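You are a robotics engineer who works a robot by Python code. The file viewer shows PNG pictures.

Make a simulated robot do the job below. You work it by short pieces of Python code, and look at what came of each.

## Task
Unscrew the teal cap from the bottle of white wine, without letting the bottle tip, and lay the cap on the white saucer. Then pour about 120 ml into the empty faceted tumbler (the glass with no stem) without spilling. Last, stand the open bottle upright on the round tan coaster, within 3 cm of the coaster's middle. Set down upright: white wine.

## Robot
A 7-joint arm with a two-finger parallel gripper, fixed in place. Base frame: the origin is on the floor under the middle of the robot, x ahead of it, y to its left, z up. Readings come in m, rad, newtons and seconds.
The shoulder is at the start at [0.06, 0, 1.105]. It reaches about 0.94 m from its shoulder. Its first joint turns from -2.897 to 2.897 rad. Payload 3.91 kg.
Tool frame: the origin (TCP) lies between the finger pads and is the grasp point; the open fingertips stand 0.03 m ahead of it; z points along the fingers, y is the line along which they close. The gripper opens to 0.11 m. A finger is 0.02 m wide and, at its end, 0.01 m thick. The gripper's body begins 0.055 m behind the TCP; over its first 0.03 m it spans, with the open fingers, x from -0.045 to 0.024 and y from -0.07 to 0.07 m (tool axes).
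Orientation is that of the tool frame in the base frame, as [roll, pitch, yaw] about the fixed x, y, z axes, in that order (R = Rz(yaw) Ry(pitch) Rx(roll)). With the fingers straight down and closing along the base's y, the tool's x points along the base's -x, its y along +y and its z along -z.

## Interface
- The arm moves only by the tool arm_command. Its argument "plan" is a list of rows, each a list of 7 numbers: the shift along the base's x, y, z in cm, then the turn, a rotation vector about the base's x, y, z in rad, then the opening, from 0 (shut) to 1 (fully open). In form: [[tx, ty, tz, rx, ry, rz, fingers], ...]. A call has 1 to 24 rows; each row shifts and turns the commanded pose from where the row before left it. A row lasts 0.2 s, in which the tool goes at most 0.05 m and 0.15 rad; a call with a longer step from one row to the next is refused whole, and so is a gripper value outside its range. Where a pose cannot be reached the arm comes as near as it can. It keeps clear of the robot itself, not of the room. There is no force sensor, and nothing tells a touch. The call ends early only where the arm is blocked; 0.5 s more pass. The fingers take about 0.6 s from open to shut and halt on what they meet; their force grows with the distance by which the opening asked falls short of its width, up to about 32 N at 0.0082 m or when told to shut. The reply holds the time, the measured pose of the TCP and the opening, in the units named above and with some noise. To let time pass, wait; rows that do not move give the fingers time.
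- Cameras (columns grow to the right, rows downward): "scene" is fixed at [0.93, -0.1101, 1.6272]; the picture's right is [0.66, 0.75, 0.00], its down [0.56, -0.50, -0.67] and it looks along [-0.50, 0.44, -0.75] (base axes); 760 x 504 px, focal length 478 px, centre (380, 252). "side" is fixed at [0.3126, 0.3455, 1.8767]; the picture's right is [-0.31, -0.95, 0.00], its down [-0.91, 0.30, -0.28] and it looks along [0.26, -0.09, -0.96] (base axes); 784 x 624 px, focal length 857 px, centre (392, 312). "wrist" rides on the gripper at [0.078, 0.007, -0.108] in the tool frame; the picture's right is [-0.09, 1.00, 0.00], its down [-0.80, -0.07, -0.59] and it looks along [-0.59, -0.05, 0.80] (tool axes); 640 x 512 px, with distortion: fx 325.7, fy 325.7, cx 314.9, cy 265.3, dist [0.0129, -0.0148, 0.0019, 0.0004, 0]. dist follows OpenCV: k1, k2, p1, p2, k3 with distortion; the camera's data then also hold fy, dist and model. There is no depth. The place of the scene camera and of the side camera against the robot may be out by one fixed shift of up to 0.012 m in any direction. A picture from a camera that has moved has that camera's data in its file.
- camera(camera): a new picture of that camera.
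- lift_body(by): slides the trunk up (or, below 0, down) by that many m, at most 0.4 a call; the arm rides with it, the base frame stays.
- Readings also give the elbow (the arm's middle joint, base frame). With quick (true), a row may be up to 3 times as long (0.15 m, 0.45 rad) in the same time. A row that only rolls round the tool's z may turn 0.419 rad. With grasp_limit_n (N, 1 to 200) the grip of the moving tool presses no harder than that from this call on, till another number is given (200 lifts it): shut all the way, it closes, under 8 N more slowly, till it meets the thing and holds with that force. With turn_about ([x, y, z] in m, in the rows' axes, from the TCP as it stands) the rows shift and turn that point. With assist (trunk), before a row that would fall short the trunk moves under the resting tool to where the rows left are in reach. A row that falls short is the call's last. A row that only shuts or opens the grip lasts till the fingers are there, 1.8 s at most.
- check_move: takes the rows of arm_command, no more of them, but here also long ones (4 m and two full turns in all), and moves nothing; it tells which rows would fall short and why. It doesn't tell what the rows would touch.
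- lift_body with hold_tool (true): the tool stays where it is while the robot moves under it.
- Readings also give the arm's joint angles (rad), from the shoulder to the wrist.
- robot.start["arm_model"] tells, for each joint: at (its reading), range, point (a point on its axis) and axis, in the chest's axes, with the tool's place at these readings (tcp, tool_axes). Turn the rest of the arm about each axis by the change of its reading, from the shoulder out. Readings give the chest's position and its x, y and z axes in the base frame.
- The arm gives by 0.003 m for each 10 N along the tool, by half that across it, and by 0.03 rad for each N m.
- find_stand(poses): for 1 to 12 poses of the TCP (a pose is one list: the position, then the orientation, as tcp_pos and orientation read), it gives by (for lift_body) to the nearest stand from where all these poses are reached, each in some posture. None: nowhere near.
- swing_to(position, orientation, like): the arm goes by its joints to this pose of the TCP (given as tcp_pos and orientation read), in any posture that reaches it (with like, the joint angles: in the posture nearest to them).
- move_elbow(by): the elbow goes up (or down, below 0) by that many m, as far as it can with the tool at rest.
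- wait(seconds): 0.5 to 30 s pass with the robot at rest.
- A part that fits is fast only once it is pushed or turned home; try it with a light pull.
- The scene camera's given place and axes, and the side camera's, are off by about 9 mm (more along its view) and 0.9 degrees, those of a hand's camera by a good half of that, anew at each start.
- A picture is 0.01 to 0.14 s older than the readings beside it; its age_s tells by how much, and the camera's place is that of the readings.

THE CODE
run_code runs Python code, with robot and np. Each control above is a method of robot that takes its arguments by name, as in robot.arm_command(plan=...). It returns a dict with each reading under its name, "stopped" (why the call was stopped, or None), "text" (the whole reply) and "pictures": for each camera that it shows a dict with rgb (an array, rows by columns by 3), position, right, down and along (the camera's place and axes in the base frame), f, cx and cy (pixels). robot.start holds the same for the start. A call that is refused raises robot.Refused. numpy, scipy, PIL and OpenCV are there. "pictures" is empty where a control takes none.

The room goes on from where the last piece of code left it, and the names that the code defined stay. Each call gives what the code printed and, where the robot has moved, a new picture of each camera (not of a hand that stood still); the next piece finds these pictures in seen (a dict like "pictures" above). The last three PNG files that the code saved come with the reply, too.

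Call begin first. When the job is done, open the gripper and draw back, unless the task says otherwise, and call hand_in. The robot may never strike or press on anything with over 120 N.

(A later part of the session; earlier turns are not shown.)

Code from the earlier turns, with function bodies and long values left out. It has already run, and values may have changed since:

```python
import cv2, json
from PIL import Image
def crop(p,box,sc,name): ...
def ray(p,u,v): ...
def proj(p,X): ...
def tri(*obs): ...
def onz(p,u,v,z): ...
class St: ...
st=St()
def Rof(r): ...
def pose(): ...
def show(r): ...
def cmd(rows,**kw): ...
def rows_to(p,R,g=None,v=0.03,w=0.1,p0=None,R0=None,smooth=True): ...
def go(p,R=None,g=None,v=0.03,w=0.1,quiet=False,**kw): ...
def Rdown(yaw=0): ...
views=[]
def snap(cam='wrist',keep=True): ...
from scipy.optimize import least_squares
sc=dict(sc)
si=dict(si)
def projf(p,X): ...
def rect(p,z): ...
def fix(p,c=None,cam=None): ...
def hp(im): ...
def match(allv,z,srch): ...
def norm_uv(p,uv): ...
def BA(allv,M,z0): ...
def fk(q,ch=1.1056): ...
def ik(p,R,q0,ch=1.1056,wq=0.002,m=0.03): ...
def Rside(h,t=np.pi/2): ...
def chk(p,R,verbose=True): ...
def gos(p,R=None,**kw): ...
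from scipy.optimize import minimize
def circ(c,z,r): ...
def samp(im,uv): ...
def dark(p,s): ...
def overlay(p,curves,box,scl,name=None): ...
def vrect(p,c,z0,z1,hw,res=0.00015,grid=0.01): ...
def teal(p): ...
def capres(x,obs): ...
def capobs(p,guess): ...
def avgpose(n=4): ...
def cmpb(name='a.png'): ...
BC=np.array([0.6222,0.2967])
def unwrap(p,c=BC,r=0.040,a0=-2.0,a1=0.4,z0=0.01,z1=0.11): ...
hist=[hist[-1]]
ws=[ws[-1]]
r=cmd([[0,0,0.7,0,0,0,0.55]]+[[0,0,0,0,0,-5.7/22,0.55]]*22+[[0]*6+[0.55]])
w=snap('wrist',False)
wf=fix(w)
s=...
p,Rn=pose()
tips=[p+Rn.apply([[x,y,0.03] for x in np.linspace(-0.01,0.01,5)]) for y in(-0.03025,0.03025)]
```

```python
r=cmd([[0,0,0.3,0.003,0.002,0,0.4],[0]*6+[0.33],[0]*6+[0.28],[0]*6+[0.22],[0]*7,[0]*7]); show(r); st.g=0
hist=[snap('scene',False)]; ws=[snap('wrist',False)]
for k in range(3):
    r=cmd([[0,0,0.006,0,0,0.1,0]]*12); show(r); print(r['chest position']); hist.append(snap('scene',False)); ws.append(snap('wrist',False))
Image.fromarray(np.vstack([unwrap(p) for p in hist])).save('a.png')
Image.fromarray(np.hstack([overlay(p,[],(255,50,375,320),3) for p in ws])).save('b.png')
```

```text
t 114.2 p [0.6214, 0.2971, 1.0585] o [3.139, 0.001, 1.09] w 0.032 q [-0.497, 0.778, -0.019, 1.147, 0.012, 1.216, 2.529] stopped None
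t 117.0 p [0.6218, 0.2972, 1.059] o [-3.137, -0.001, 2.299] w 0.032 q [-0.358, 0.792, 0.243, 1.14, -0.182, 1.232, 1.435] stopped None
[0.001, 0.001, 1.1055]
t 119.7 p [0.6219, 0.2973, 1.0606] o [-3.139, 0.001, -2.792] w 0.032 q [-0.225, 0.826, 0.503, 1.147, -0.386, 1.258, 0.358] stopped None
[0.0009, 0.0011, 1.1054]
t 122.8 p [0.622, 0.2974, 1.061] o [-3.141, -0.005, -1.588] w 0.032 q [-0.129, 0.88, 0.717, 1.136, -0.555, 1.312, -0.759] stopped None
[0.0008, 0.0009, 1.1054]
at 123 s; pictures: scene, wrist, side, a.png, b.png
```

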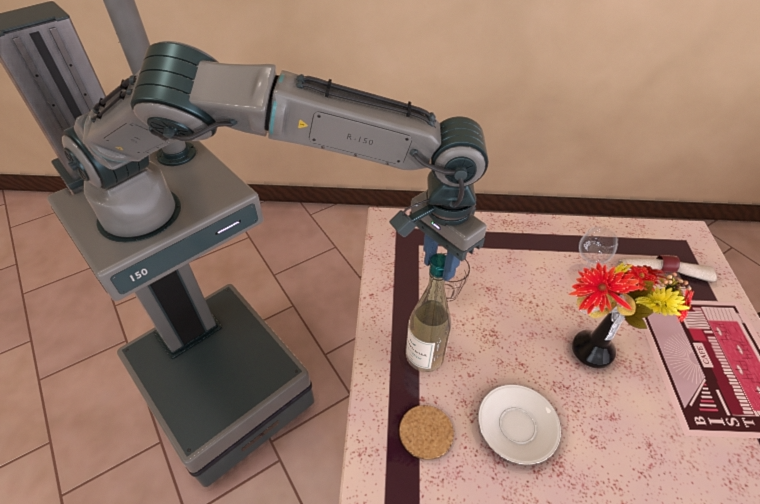

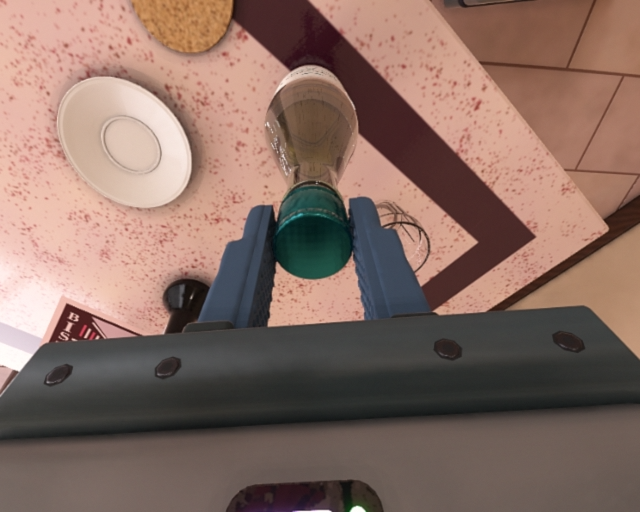

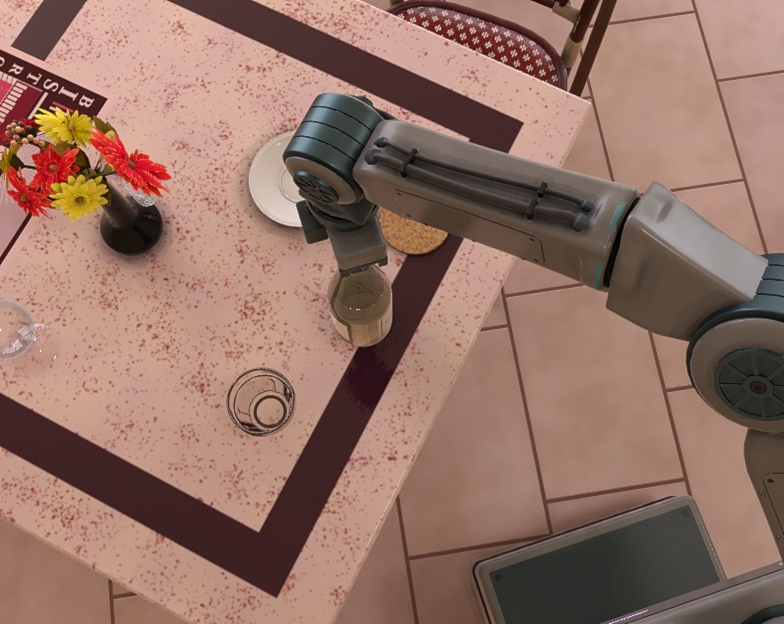

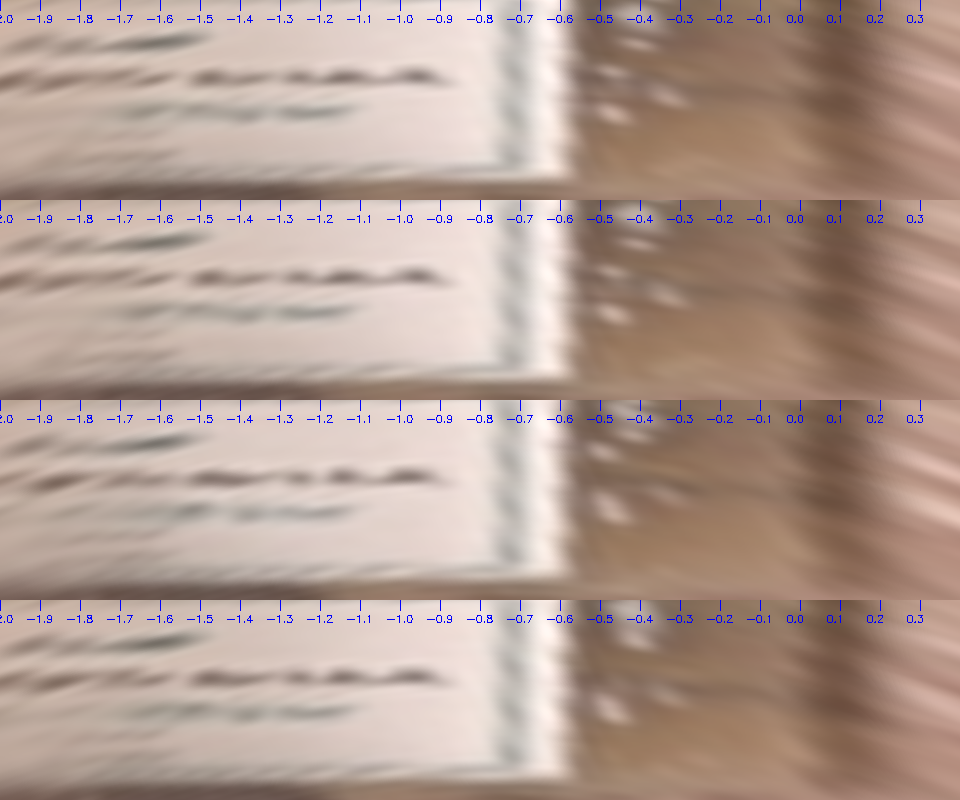

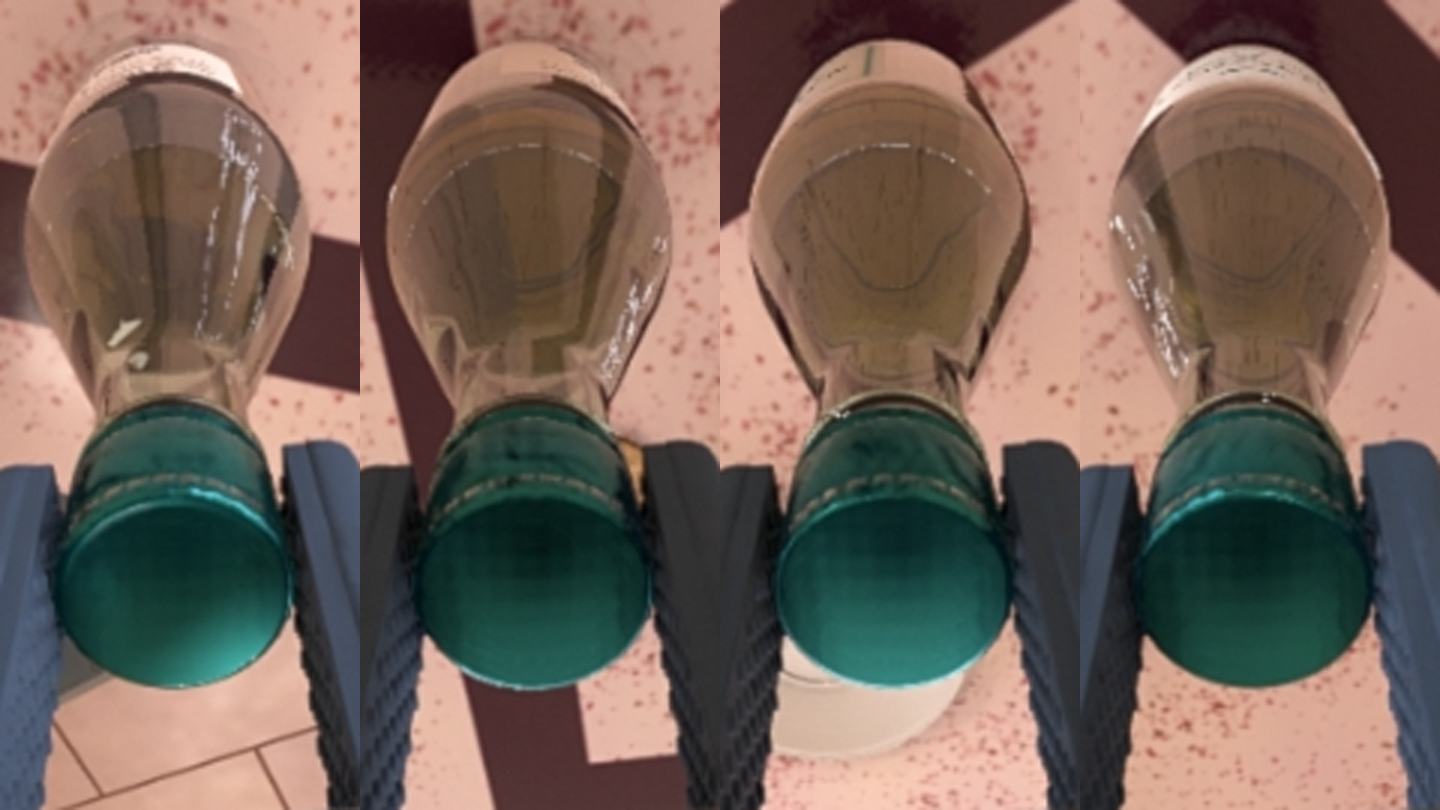

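```python
hist=[hist[-1]]; ws=[ws[-1]]
for k in range(2):
    r=cmd([[0,0,0.1,0,0,0,0]]*2); show(r); print(r['chest position']); hist.append(snap('scene',False)); ws.append(snap('wrist',False))
Image.fromarray(np.vstack([unwrap(p) for p in hist])).save('a.png')
Image.fromarray(np.hstack([overlay(p,[],(255,50,375,320),4) for p in ws])).save('b.png')
```

```text
t 123.5 p [0.6218, 0.2972, 1.0632] o [-3.141, -0.005, -1.589] w 0.032 q [-0.131, 0.878, 0.717, 1.133, -0.553, 1.318, -0.759] stopped None
[0.0008, 0.001, 1.1054]
t 124.2 p [0.6228, 0.2972, 1.065] o [3.14, -0.005, -1.589] w 0.032 q [-0.131, 0.878, 0.717, 1.127, -0.552, 1.323, -0.761] stopped None
[0.0009, 0.001, 1.1054]
at 124 s; pictures: scene, wrist, side, a.png, b.png
```

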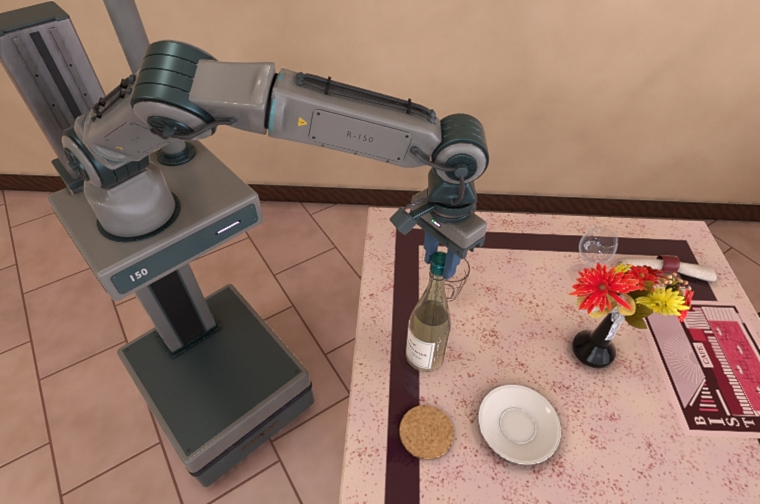

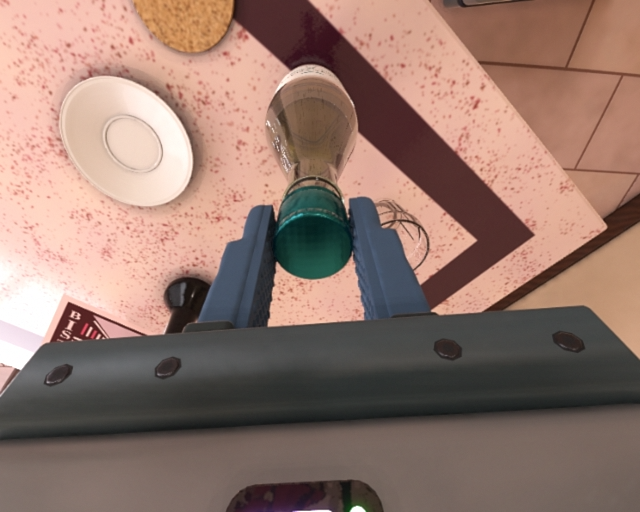

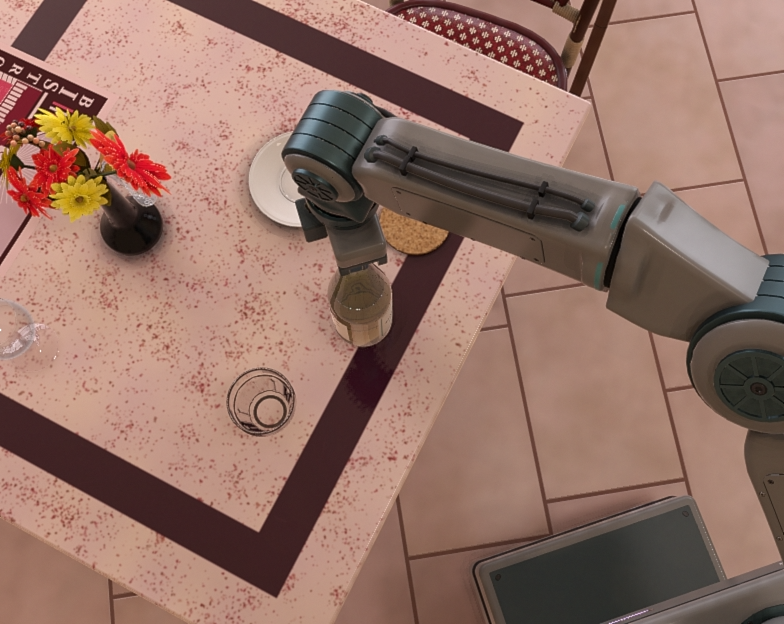

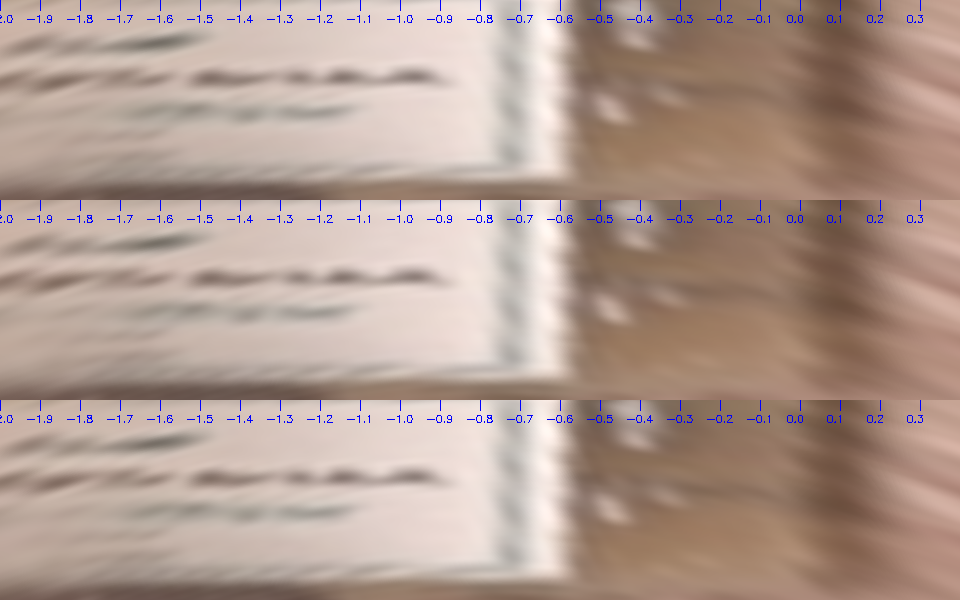

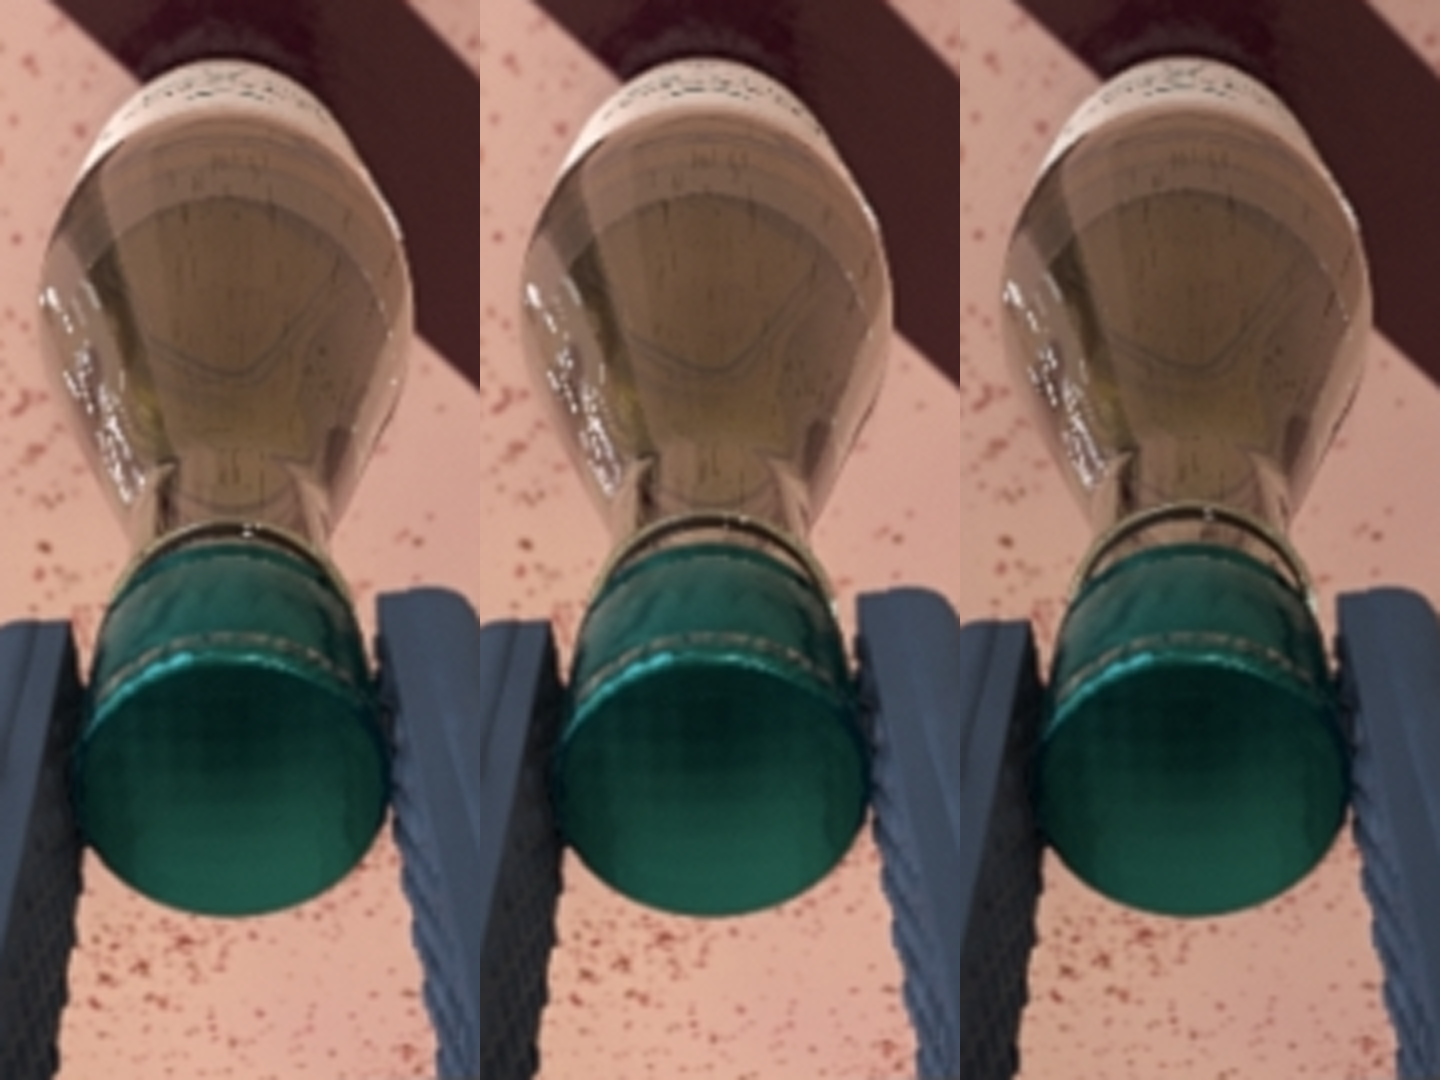

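```python
r=cmd([[0,0,0.25,0,0,0,0]]*12+[[0,0,0.6,0,0,0,0]]*5); show(r); v=snap()
FV=[fix(p) for p in views]; sif=fix(si); scf=fix(sc)
def fitcirc(x,ps,fun,steps=(2.0,1.0,0.7)):
    x=np.array(x)
    for s in steps:
        D=[fun(p,s) for p in ps]
        x=minimize(lambda x:sum(samp(d,projf(p,circ(x,x[2],x[3]))).mean() for d,p in zip(D,ps)),x,method='Nelder-Mead',options=dict(initial_simplex=x+np.r_[np.zeros((1,4)),np.eye(4)*0.0015],xatol=1e-5)).x
    return x
def edge(p,s):
    g=cv2.GaussianBlur(p['rgb'][...,2].astype(np.float32),(0,0),s); return -np.hypot(cv2.Sobel(g,cv2.CV_32F,1,0),cv2.Sobel(g,cv2.CV_32F,0,1))
SW=fitcirc([0.842,0.32,0.758,0.031],[sif,scf,FV[2],FV[3],FV[6],FV[9],FV[11],FV[12]],dark); print('saucer well',SW)
SR=fitcirc([0.842,0.32,0.77,0.073],[sif,scf,FV[2],FV[7],FV[9]],edge); print('saucer rim',SR)
CO=fitcirc([0.735,0.185,0.757,0.05],[sif,scf,FV[2],FV[3],FV[9],FV[16]],edge); print('coaster',CO)
cs=[circ(x,x[2],x[3]) for x in(SW,SR,CO)]
overlay(FV[3],cs,(120,10,260,240),4,'a.png'); overlay(FV[12],cs,(370,105,490,280),5,'b.png');
print('flower',tri((scf,603,287),(sif,131,163)),tri((scf,665,300),(sif,66,127)))
```

```text
t 127.9 p [0.6218, 0.2977, 1.1244] o [-3.141, -0.005, -1.589] w 0.032 q [-0.14, 0.845, 0.756, 1.019, -0.546, 1.459, -0.784] stopped None
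saucer well [0.8391 0.3184 0.7569 0.0322]
saucer rim [0.8408 0.3181 0.771  0.0747]
coaster [0.7354 0.1846 0.7544 0.0509]
flower (array([0.8144, 0.505 , 0.9911]), array([0.0008, 0.0008])) (array([0.8956, 0.5721, 0.9745]), array([0.0038, 0.0038]))
at 128 s; pictures: scene, wrist, side, a.png, b.png
```

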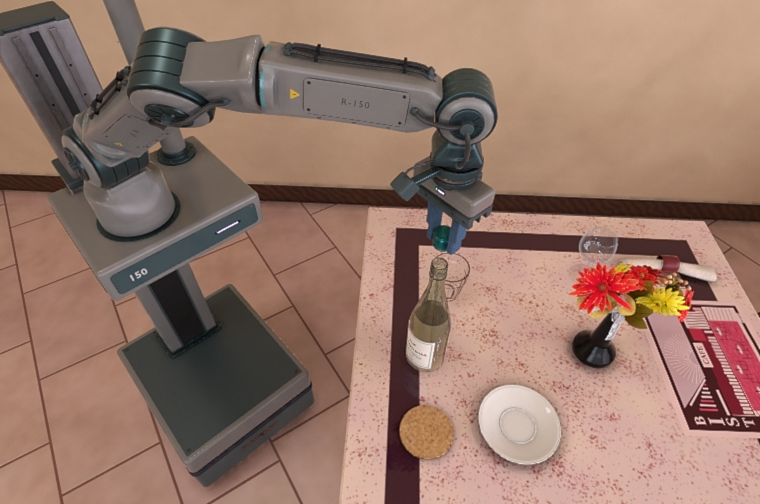

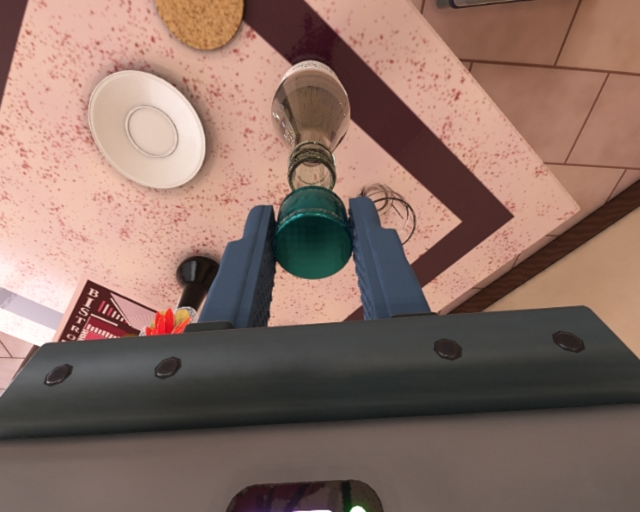

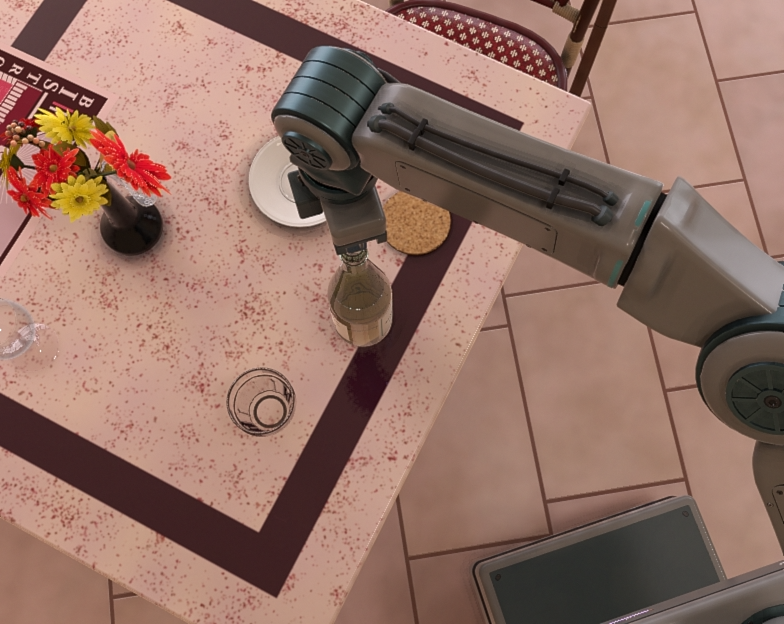

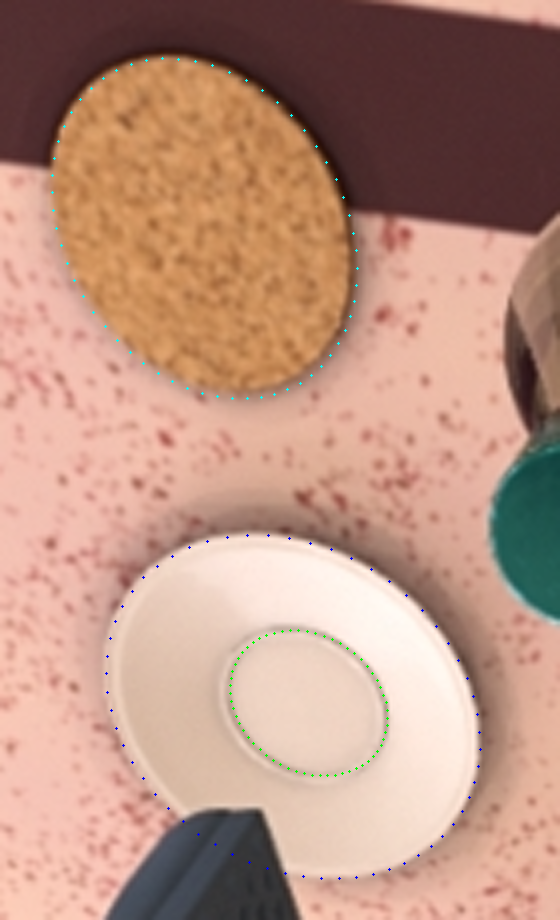

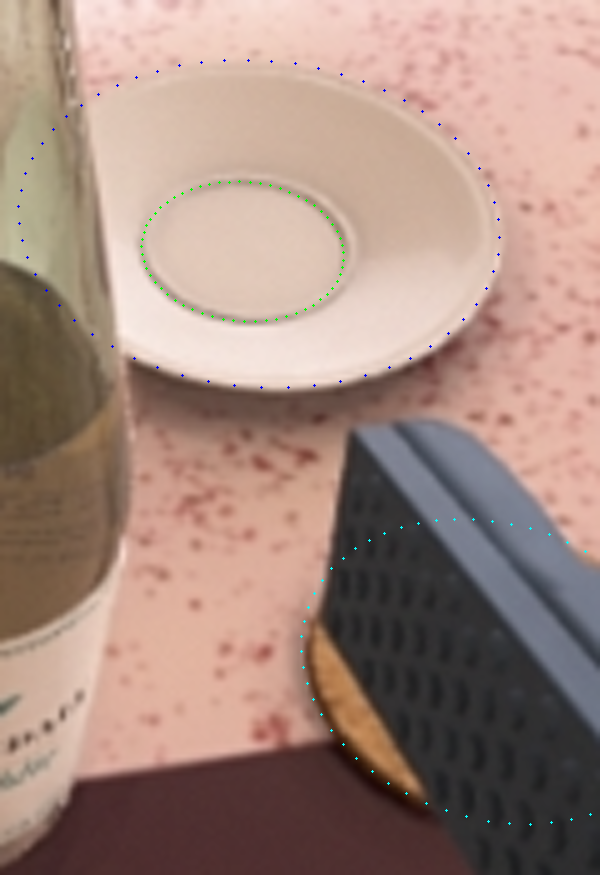

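```python
def eul(R): return [float(a) for a in R.as_euler('xyz')]
print(robot.find_stand(poses=[[0.84,0.318,0.79]+eul(Rdown(0))])['text'])
def clear(q,ch,c=BC):
    p,R,pts=fk(q,ch); out=[]
    for a,b in((pts[1],pts[3]),(pts[3],pts[5]),(pts[5],p)):
        L=a+(b-a)*np.linspace(0,1,40)[:,None]; d=np.hypot(np.linalg.norm(L[:,:2]-c,axis=1),np.maximum(0,L[:,2]-1.05)); out.append(d.min())
    return np.array(out)
for t in (0.8,0.9):
  for h in (0.8,1.0):
    for ch in (1.1056,1.02):
      R=Rside(h,t); p=np.array([0.84,0.318,0.772])-R.apply([0,0,0.024])
      q,e=ik(p,R,np.array([-0.3,1.1,0.2,0.7,-0.8,0.4,2.8]),ch); print(t,h,ch,q,round(e,4),clear(q,ch))
```

```text
by: None
0.8 0.8 1.1056 [-0.0612  1.6096  0.823   0.643  -0.485   0.3667  2.5405] 0.0 [0.3089 0.1332 0.1413]
0.8 0.8 1.02 [-0.0232  1.4165  0.7705  0.8112 -0.4831  0.3835  2.6617] 0.0 [0.3197 0.1352 0.1414]
0.8 1.0 1.1056 [-0.1667  1.744   0.9092  0.2272 -0.2321  0.7091  2.0695] 0.0012 [0.2886 0.1463 0.1707]
0.8 1.0 1.02 [-0.0263  1.5186  0.9141  0.6005 -0.3633  0.618   2.2671] 0.0 [0.3152 0.1595 0.1717]
0.9 0.8 1.1056 [ 0.0119  1.6404  0.9355  0.7378 -0.5756  0.245   2.5125] 0.0 [0.3279 0.1396 0.1413]
0.9 0.8 1.02 [ 0.0437  1.4392  0.855   0.9022 -0.5614  0.2522  2.6583] 0.0 [0.3379 0.1405 0.1413]
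0.9 1.0 1.1056 [-0.048   1.7364  1.0621  0.4437 -0.3071  0.5566  2.0019] 0.0001 [0.3125 0.1636 0.1717]
0.9 1.0 1.02 [ 0.0525  1.5485  1.0342  0.7063 -0.4094  0.5091  2.2116] 0.0 [0.3371 0.1705 0.1717]
at 128 s; pictures: scene, wrist, side
```

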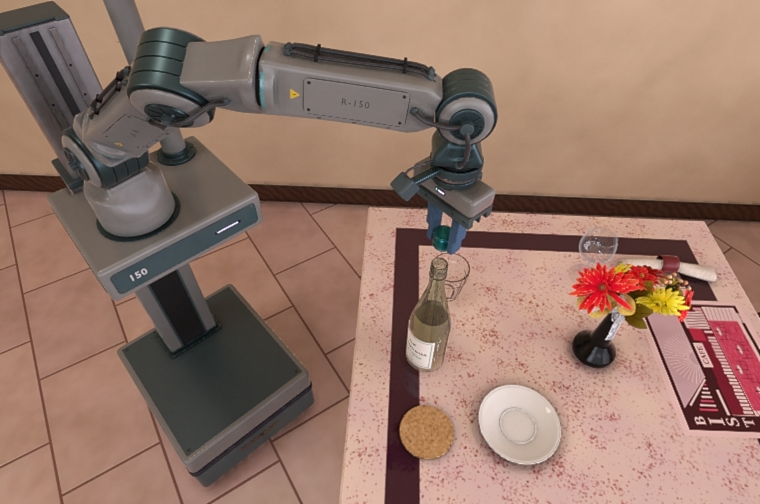

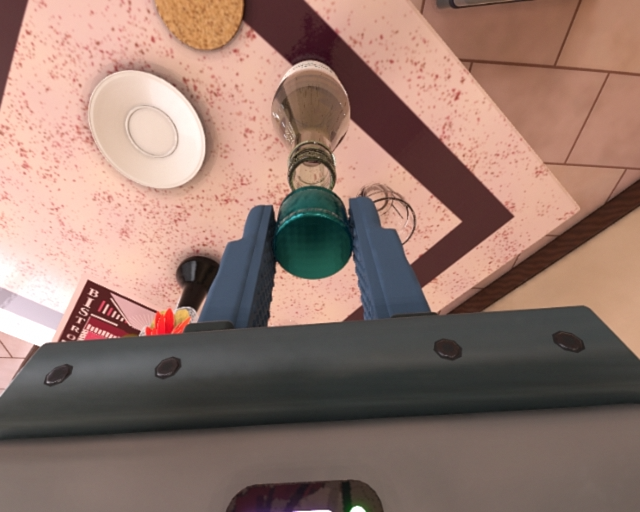

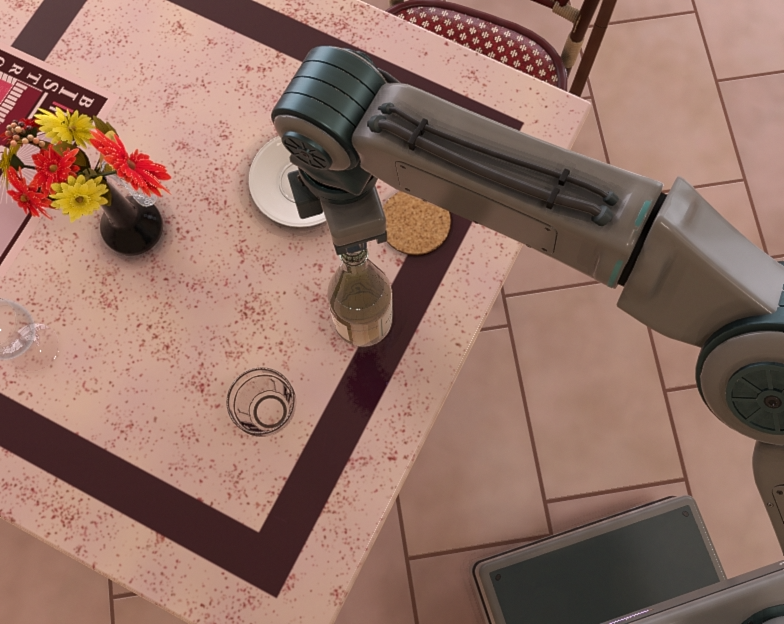

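```python
r=gos([0.665,0.12,1.125])
rows=[[0,0,0,0,0,-3.5/16,0]]*16
print(robot.check_move(plan=rows)['text'])
r=cmd([[0,0,0,0,0,-3.5/24,0]]*24); show(r)
print(r['text'])
chk([0.665,0.12,0.80],Rside(1.15,0))
```

```text
t 130.2 p [0.6648, 0.1189, 1.1255] o [3.14, -0.004, -1.589] w 0.032 q [0.195, 0.785, 0.77, 1.134, -0.525, 1.41, -1.056] stopped None
every row is in reach
t 135.4 p [0.6653, 0.1204, 1.1252] o [-3.136, -0.001, 1.191] w 0.032 q [-0.168, 0.681, 0.045, 1.131, -0.024, 1.333, 2.161] stopped None
clock: 135.4
tcp_pos: [0.6653, 0.1204, 1.1252]
orientation: [-3.136, -0.001, 1.191]
width: 0.032
joint angles: [-0.168, 0.681, 0.045, 1.131, -0.024, 1.333, 2.161]
elbow: [0.3249, 0.0485, 1.3788]
joints allow a turn about the tool's z of: [1.047, -5.585]
trunk travel left (down, up): [-0.55, 0.06]
chest position: [0.0011, 0.0009, 1.1059]
chest axes: [[1.0, 0.0, -0.0003], [0.0, 1.0, -0.0001], [0.0003, 0.0001, 1.0]]
every row is in reach
at 135 s; pictures: scene, wrist, side
```

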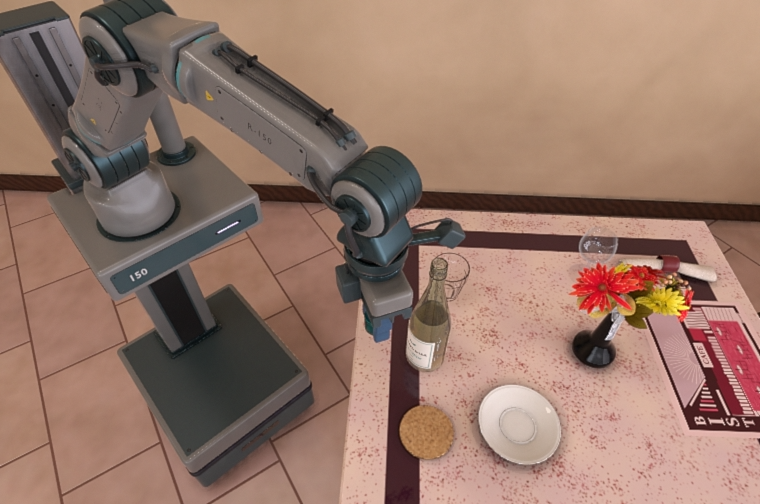

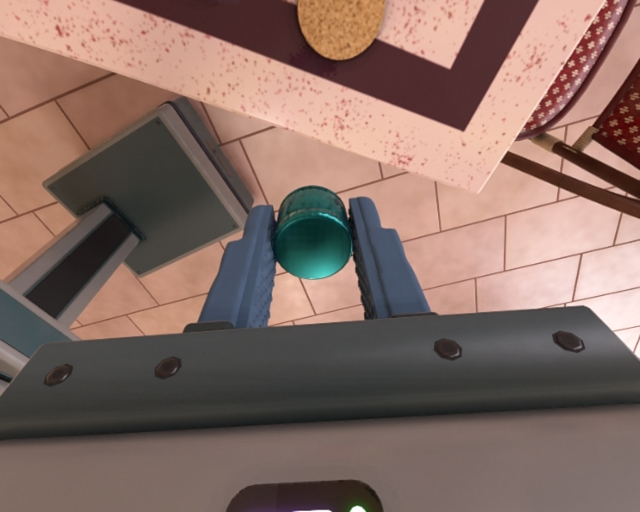

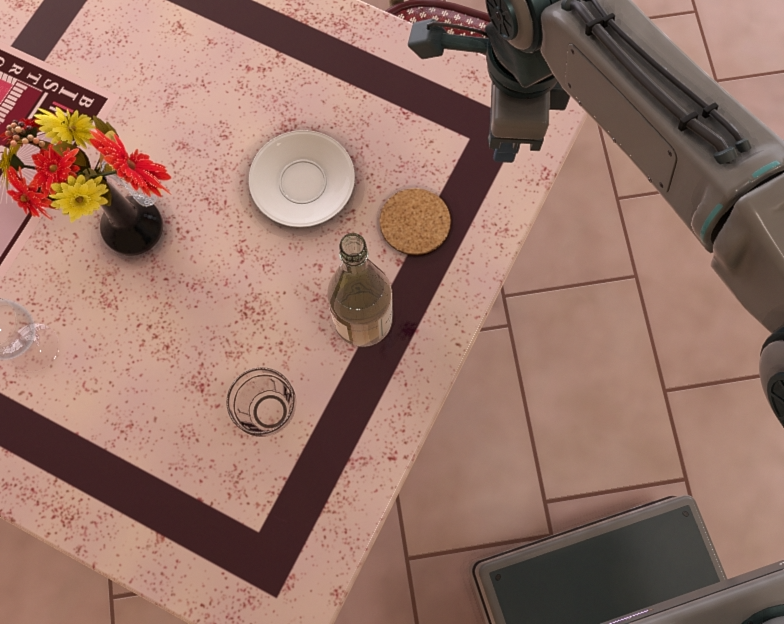

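```python
r=gos([0.665,0.12,1.10],Rside(0.95,0))
r=gos([0.665,0.12,0.795],Rside(0.95,0))
for k in range(6):
    r=cmd([[0,0,-0.1,0,0,0,0]]*2); print(r['tcp_pos'],r['chest position'])
```

```text
t 137.0 p [0.6644, 0.1182, 1.1004] o [-3.141, 0.002, 0.952] w 0.032 q [-0.201, 0.691, -0.01, 1.183, 0.007, 1.267, 2.381] stopped None
t 140.1 p [0.6639, 0.1201, 0.7947] o [3.133, -0.004, 0.953] w 0.032 q [-0.199, 1.108, -0.002, 1.323, 0.0, 0.7, 2.388] stopped None
[0.6644, 0.1215, 0.7937] [0.0009, 0.001, 1.1051]
[0.6638, 0.1201, 0.7904] [0.0009, 0.001, 1.1051]
[0.6637, 0.1207, 0.7887] [0.001, 0.001, 1.1051]
[0.6629, 0.1211, 0.7879] [0.0009, 0.001, 1.1051]
[0.6645, 0.12, 0.7844] [0.001, 0.001, 1.1051]
[0.665, 0.121, 0.784] [0.0009, 0.001, 1.1051]
at 144 s; pictures: scene, wrist, side
```

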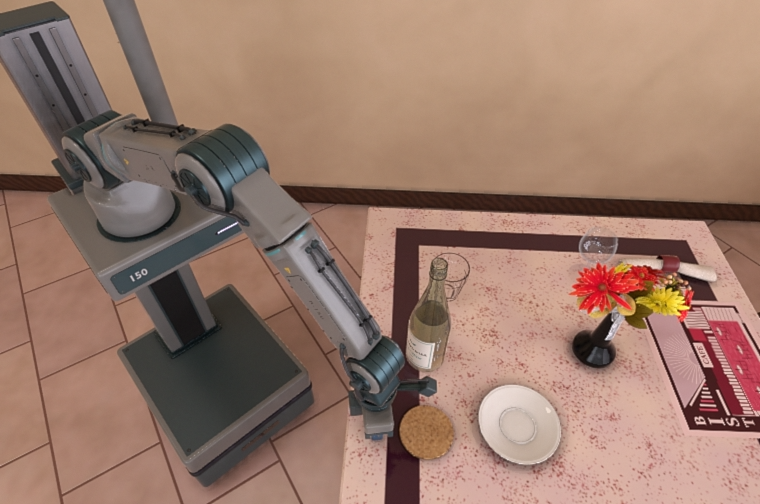

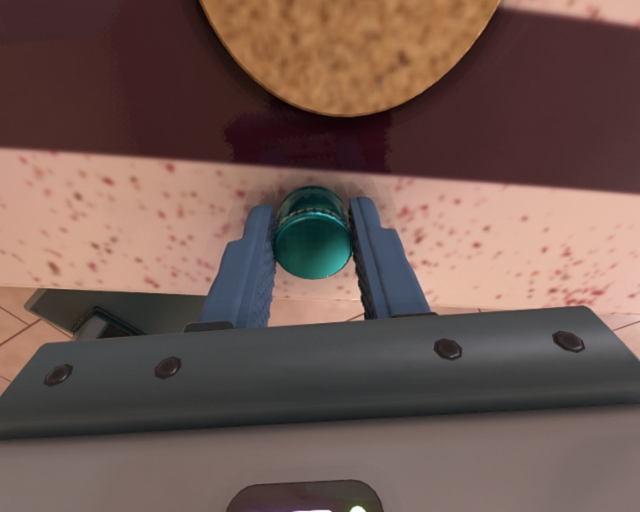

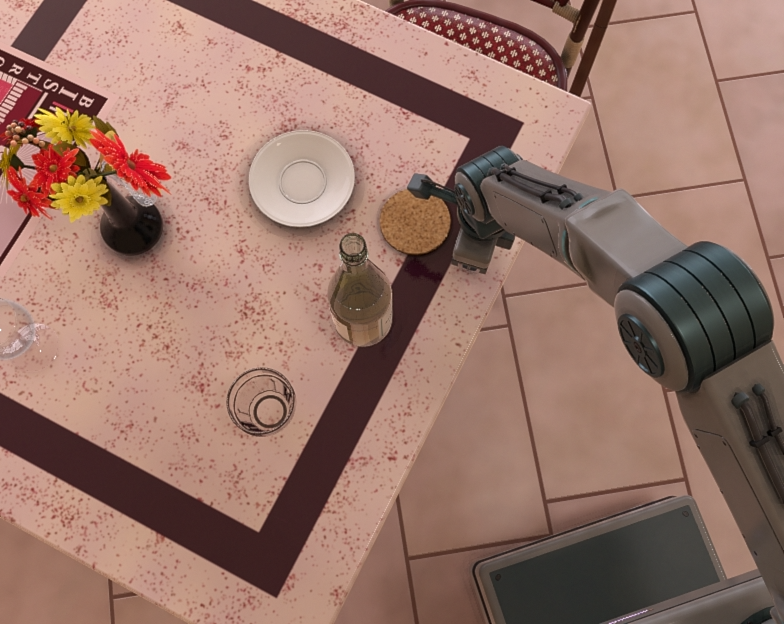

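```python
for k in range(2):
    r=cmd([[0,0,-0.1,0,0,0,0]]*2); print(r['tcp_pos'],r['chest position'],r['orientation'])
```

```text
[0.6645, 0.1208, 0.7813] [0.001, 0.001, 1.1051] [3.133, -0.004, 0.953]
[0.6644, 0.1204, 0.7805] [0.0008, 0.0009, 1.1051] [3.135, -0.004, 0.953]
at 145 s; pictures: scene, wrist, side
```

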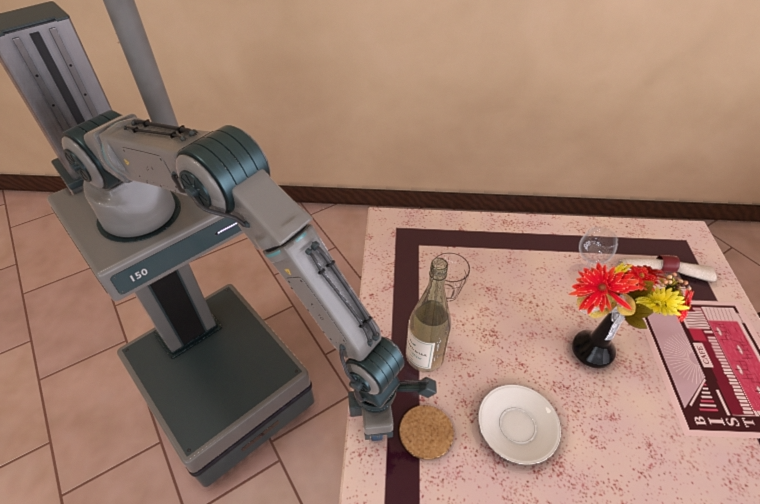

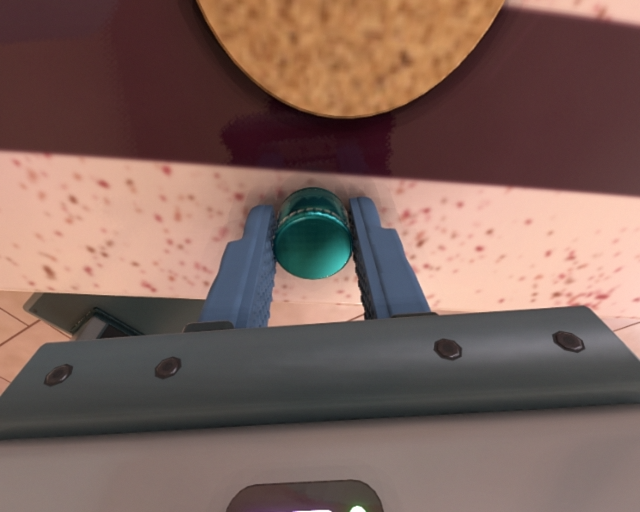

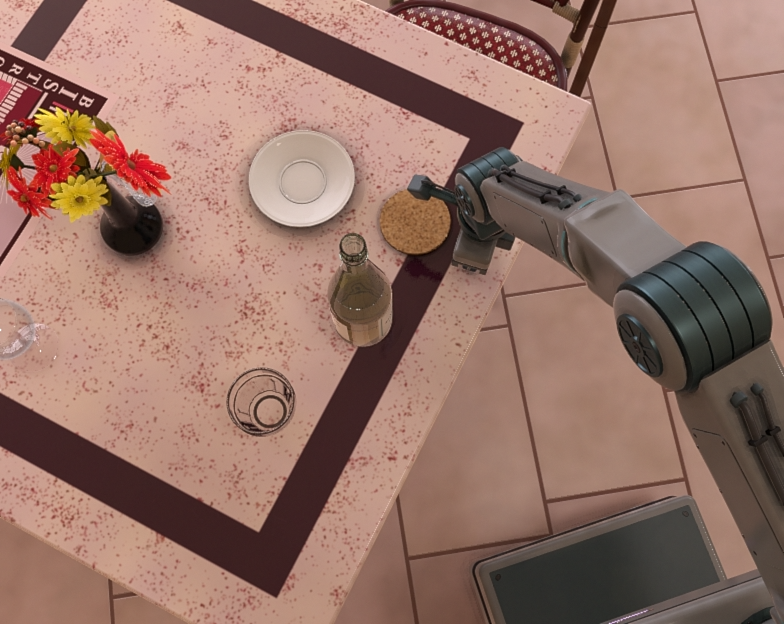

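```python
r=cmd([[0,0,0.2,0,0,0,0],[0]*6+[0.25],[0]*6+[0.32],[0]*6+[0.5],[0]*6+[0.55]]); show(r); st.g=0.55
r=cmd([[0,0,1.0,0,0,0,0.55]]*3); show(r)
G=np.array([0.6645,0.1205,0.769]); Rg=Rside(0.95,0.9)
r=gos(G+[0,0,0.03]-Rg.apply([0,0,0.024]),Rg,w=0.07); v=snap()
r=gos(G-Rg.apply([0,0,0.024]),Rg,v=0.01); v=snap()
overlay(fix(v),[circ(G,0.7505,0.0158),circ(G,0.779,0.0158)],(200,130,430,320),4,'a.png');
```

```text
t 147.1 p [0.6638, 0.119, 0.7808] o [3.135, -0.002, 0.953] w 0.0601 q [-0.199, 1.136, -0.005, 1.307, 0.003, 0.689, 2.384] stopped None
t 148.1 p [0.664, 0.1194, 0.8118] o [3.135, -0.002, 0.953] w 0.0601 q [-0.202, 1.077, -0.01, 1.332, 0.01, 0.724, 2.379] stopped None
t 151.8 p [0.654, 0.1064, 0.8144] o [-3.133, -0.903, 0.94] w 0.0601 q [0.716, 1.381, 0.922, 1.747, -0.003, 0.016, 1.672] stopped None
t 153.5 p [0.6542, 0.1063, 0.7839] o [3.134, -0.902, 0.963] w 0.0601 q [0.712, 1.454, 0.911, 1.705, -0.03, 0.01, 1.628] stopped None
at 154 s; pictures: scene, wrist, side, a.png
```

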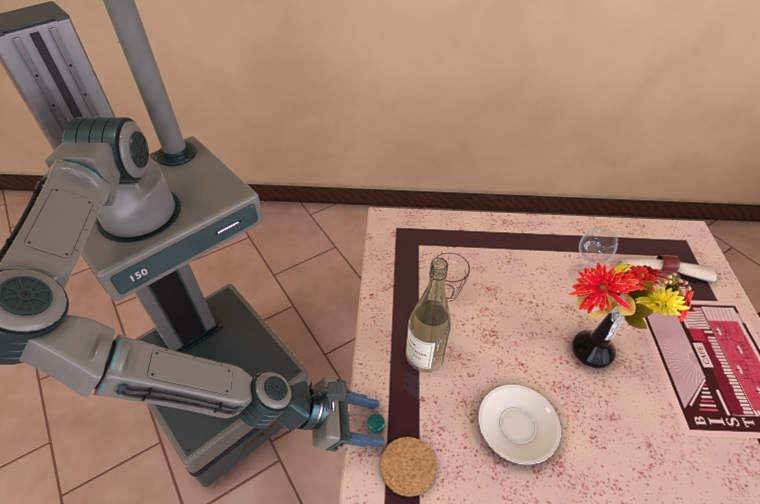

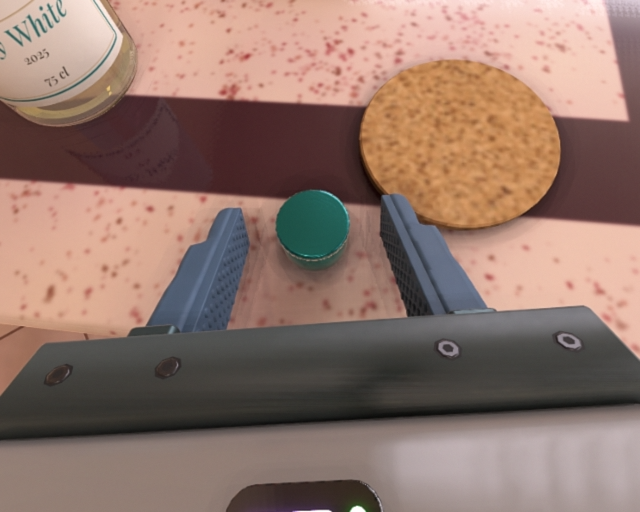

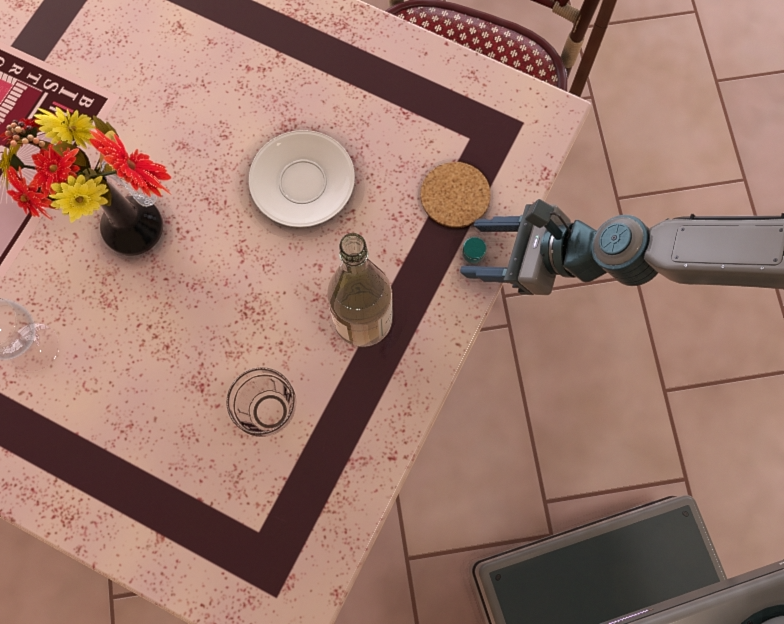

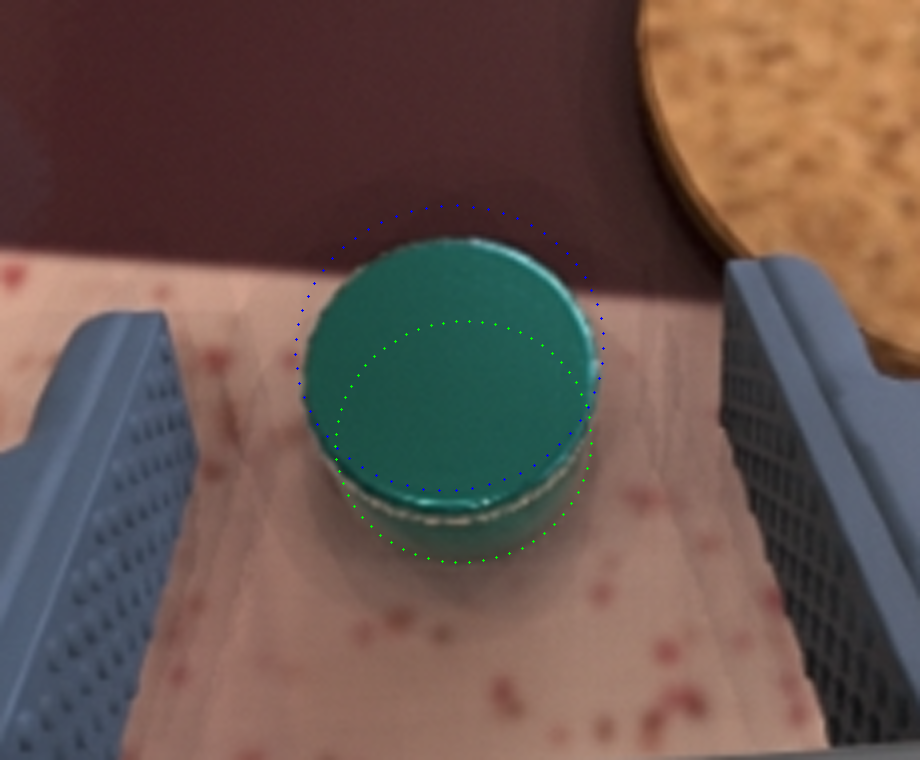

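```python
a,b=fix(views[-2]),fix(views[-1]); s1=fix(snap('side',False)); s2=fix(snap('scene',False))
c0=onz(s1,455,194,0.756); print(c0)
CO2=fitcirc([c0[0],c0[1],0.756,0.05],[s1,s2,b],edge); print('coaster now',CO2,'was',CO)
cs=[circ(CO,CO[2],CO[3]),circ(CO2,CO2[2],CO2[3])]
Image.fromarray(np.vstack([overlay(p,cs,(0,0,640,330),2) for p in (a,b)])).save('a.png')
def top(p,c,z=0.756,hw=0.06,res=0.0003):
    x,y=np.meshgrid(np.arange(-hw,hw,res),np.arange(hw,-hw,-res))
    uv=projf(p,np.stack([c[0]+x.ravel(),c[1]+y.ravel(),np.full(x.size,z)],1)).reshape(*x.shape,2).astype(np.float32)
    return cv2.remap(p['rgb'],uv[...,0],uv[...,1],cv2.INTER_CUBIC)
A=top(sif,CO);B=top(s1,CO2); m=np.hypot(*np.meshgrid(np.arange(400)-200,np.arange(400)-200))<140
best=[(np.corrcoef(hp(cv2.warpAffine(A,cv2.getRotationMatrix2D((200,200),d,1),(400,400)))[m],hp(B)[m])[0,1],d) for d in range(-180,180,2)]; print(sorted(best)[-3:])
Image.fromarray(np.hstack([A,B])).save('b.png')
Image.fromarray(np.clip(np.abs(s1['rgb'].astype(int)-si['rgb'])*3,0,255).astype(np.uint8)).save('c.png')
```

```text
[0.7548 0.1166 0.756 ]
coaster now [0.7553 0.1161 0.7544 0.0501] was [0.7354 0.1846 0.7544 0.0509]
[(np.float64(0.4131088269053836), 4), (np.float64(0.5054354279132418), 0), (np.float64(0.5665531631739585), 2)]
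at 154 s; pictures: a.png, b.png, c.png
```

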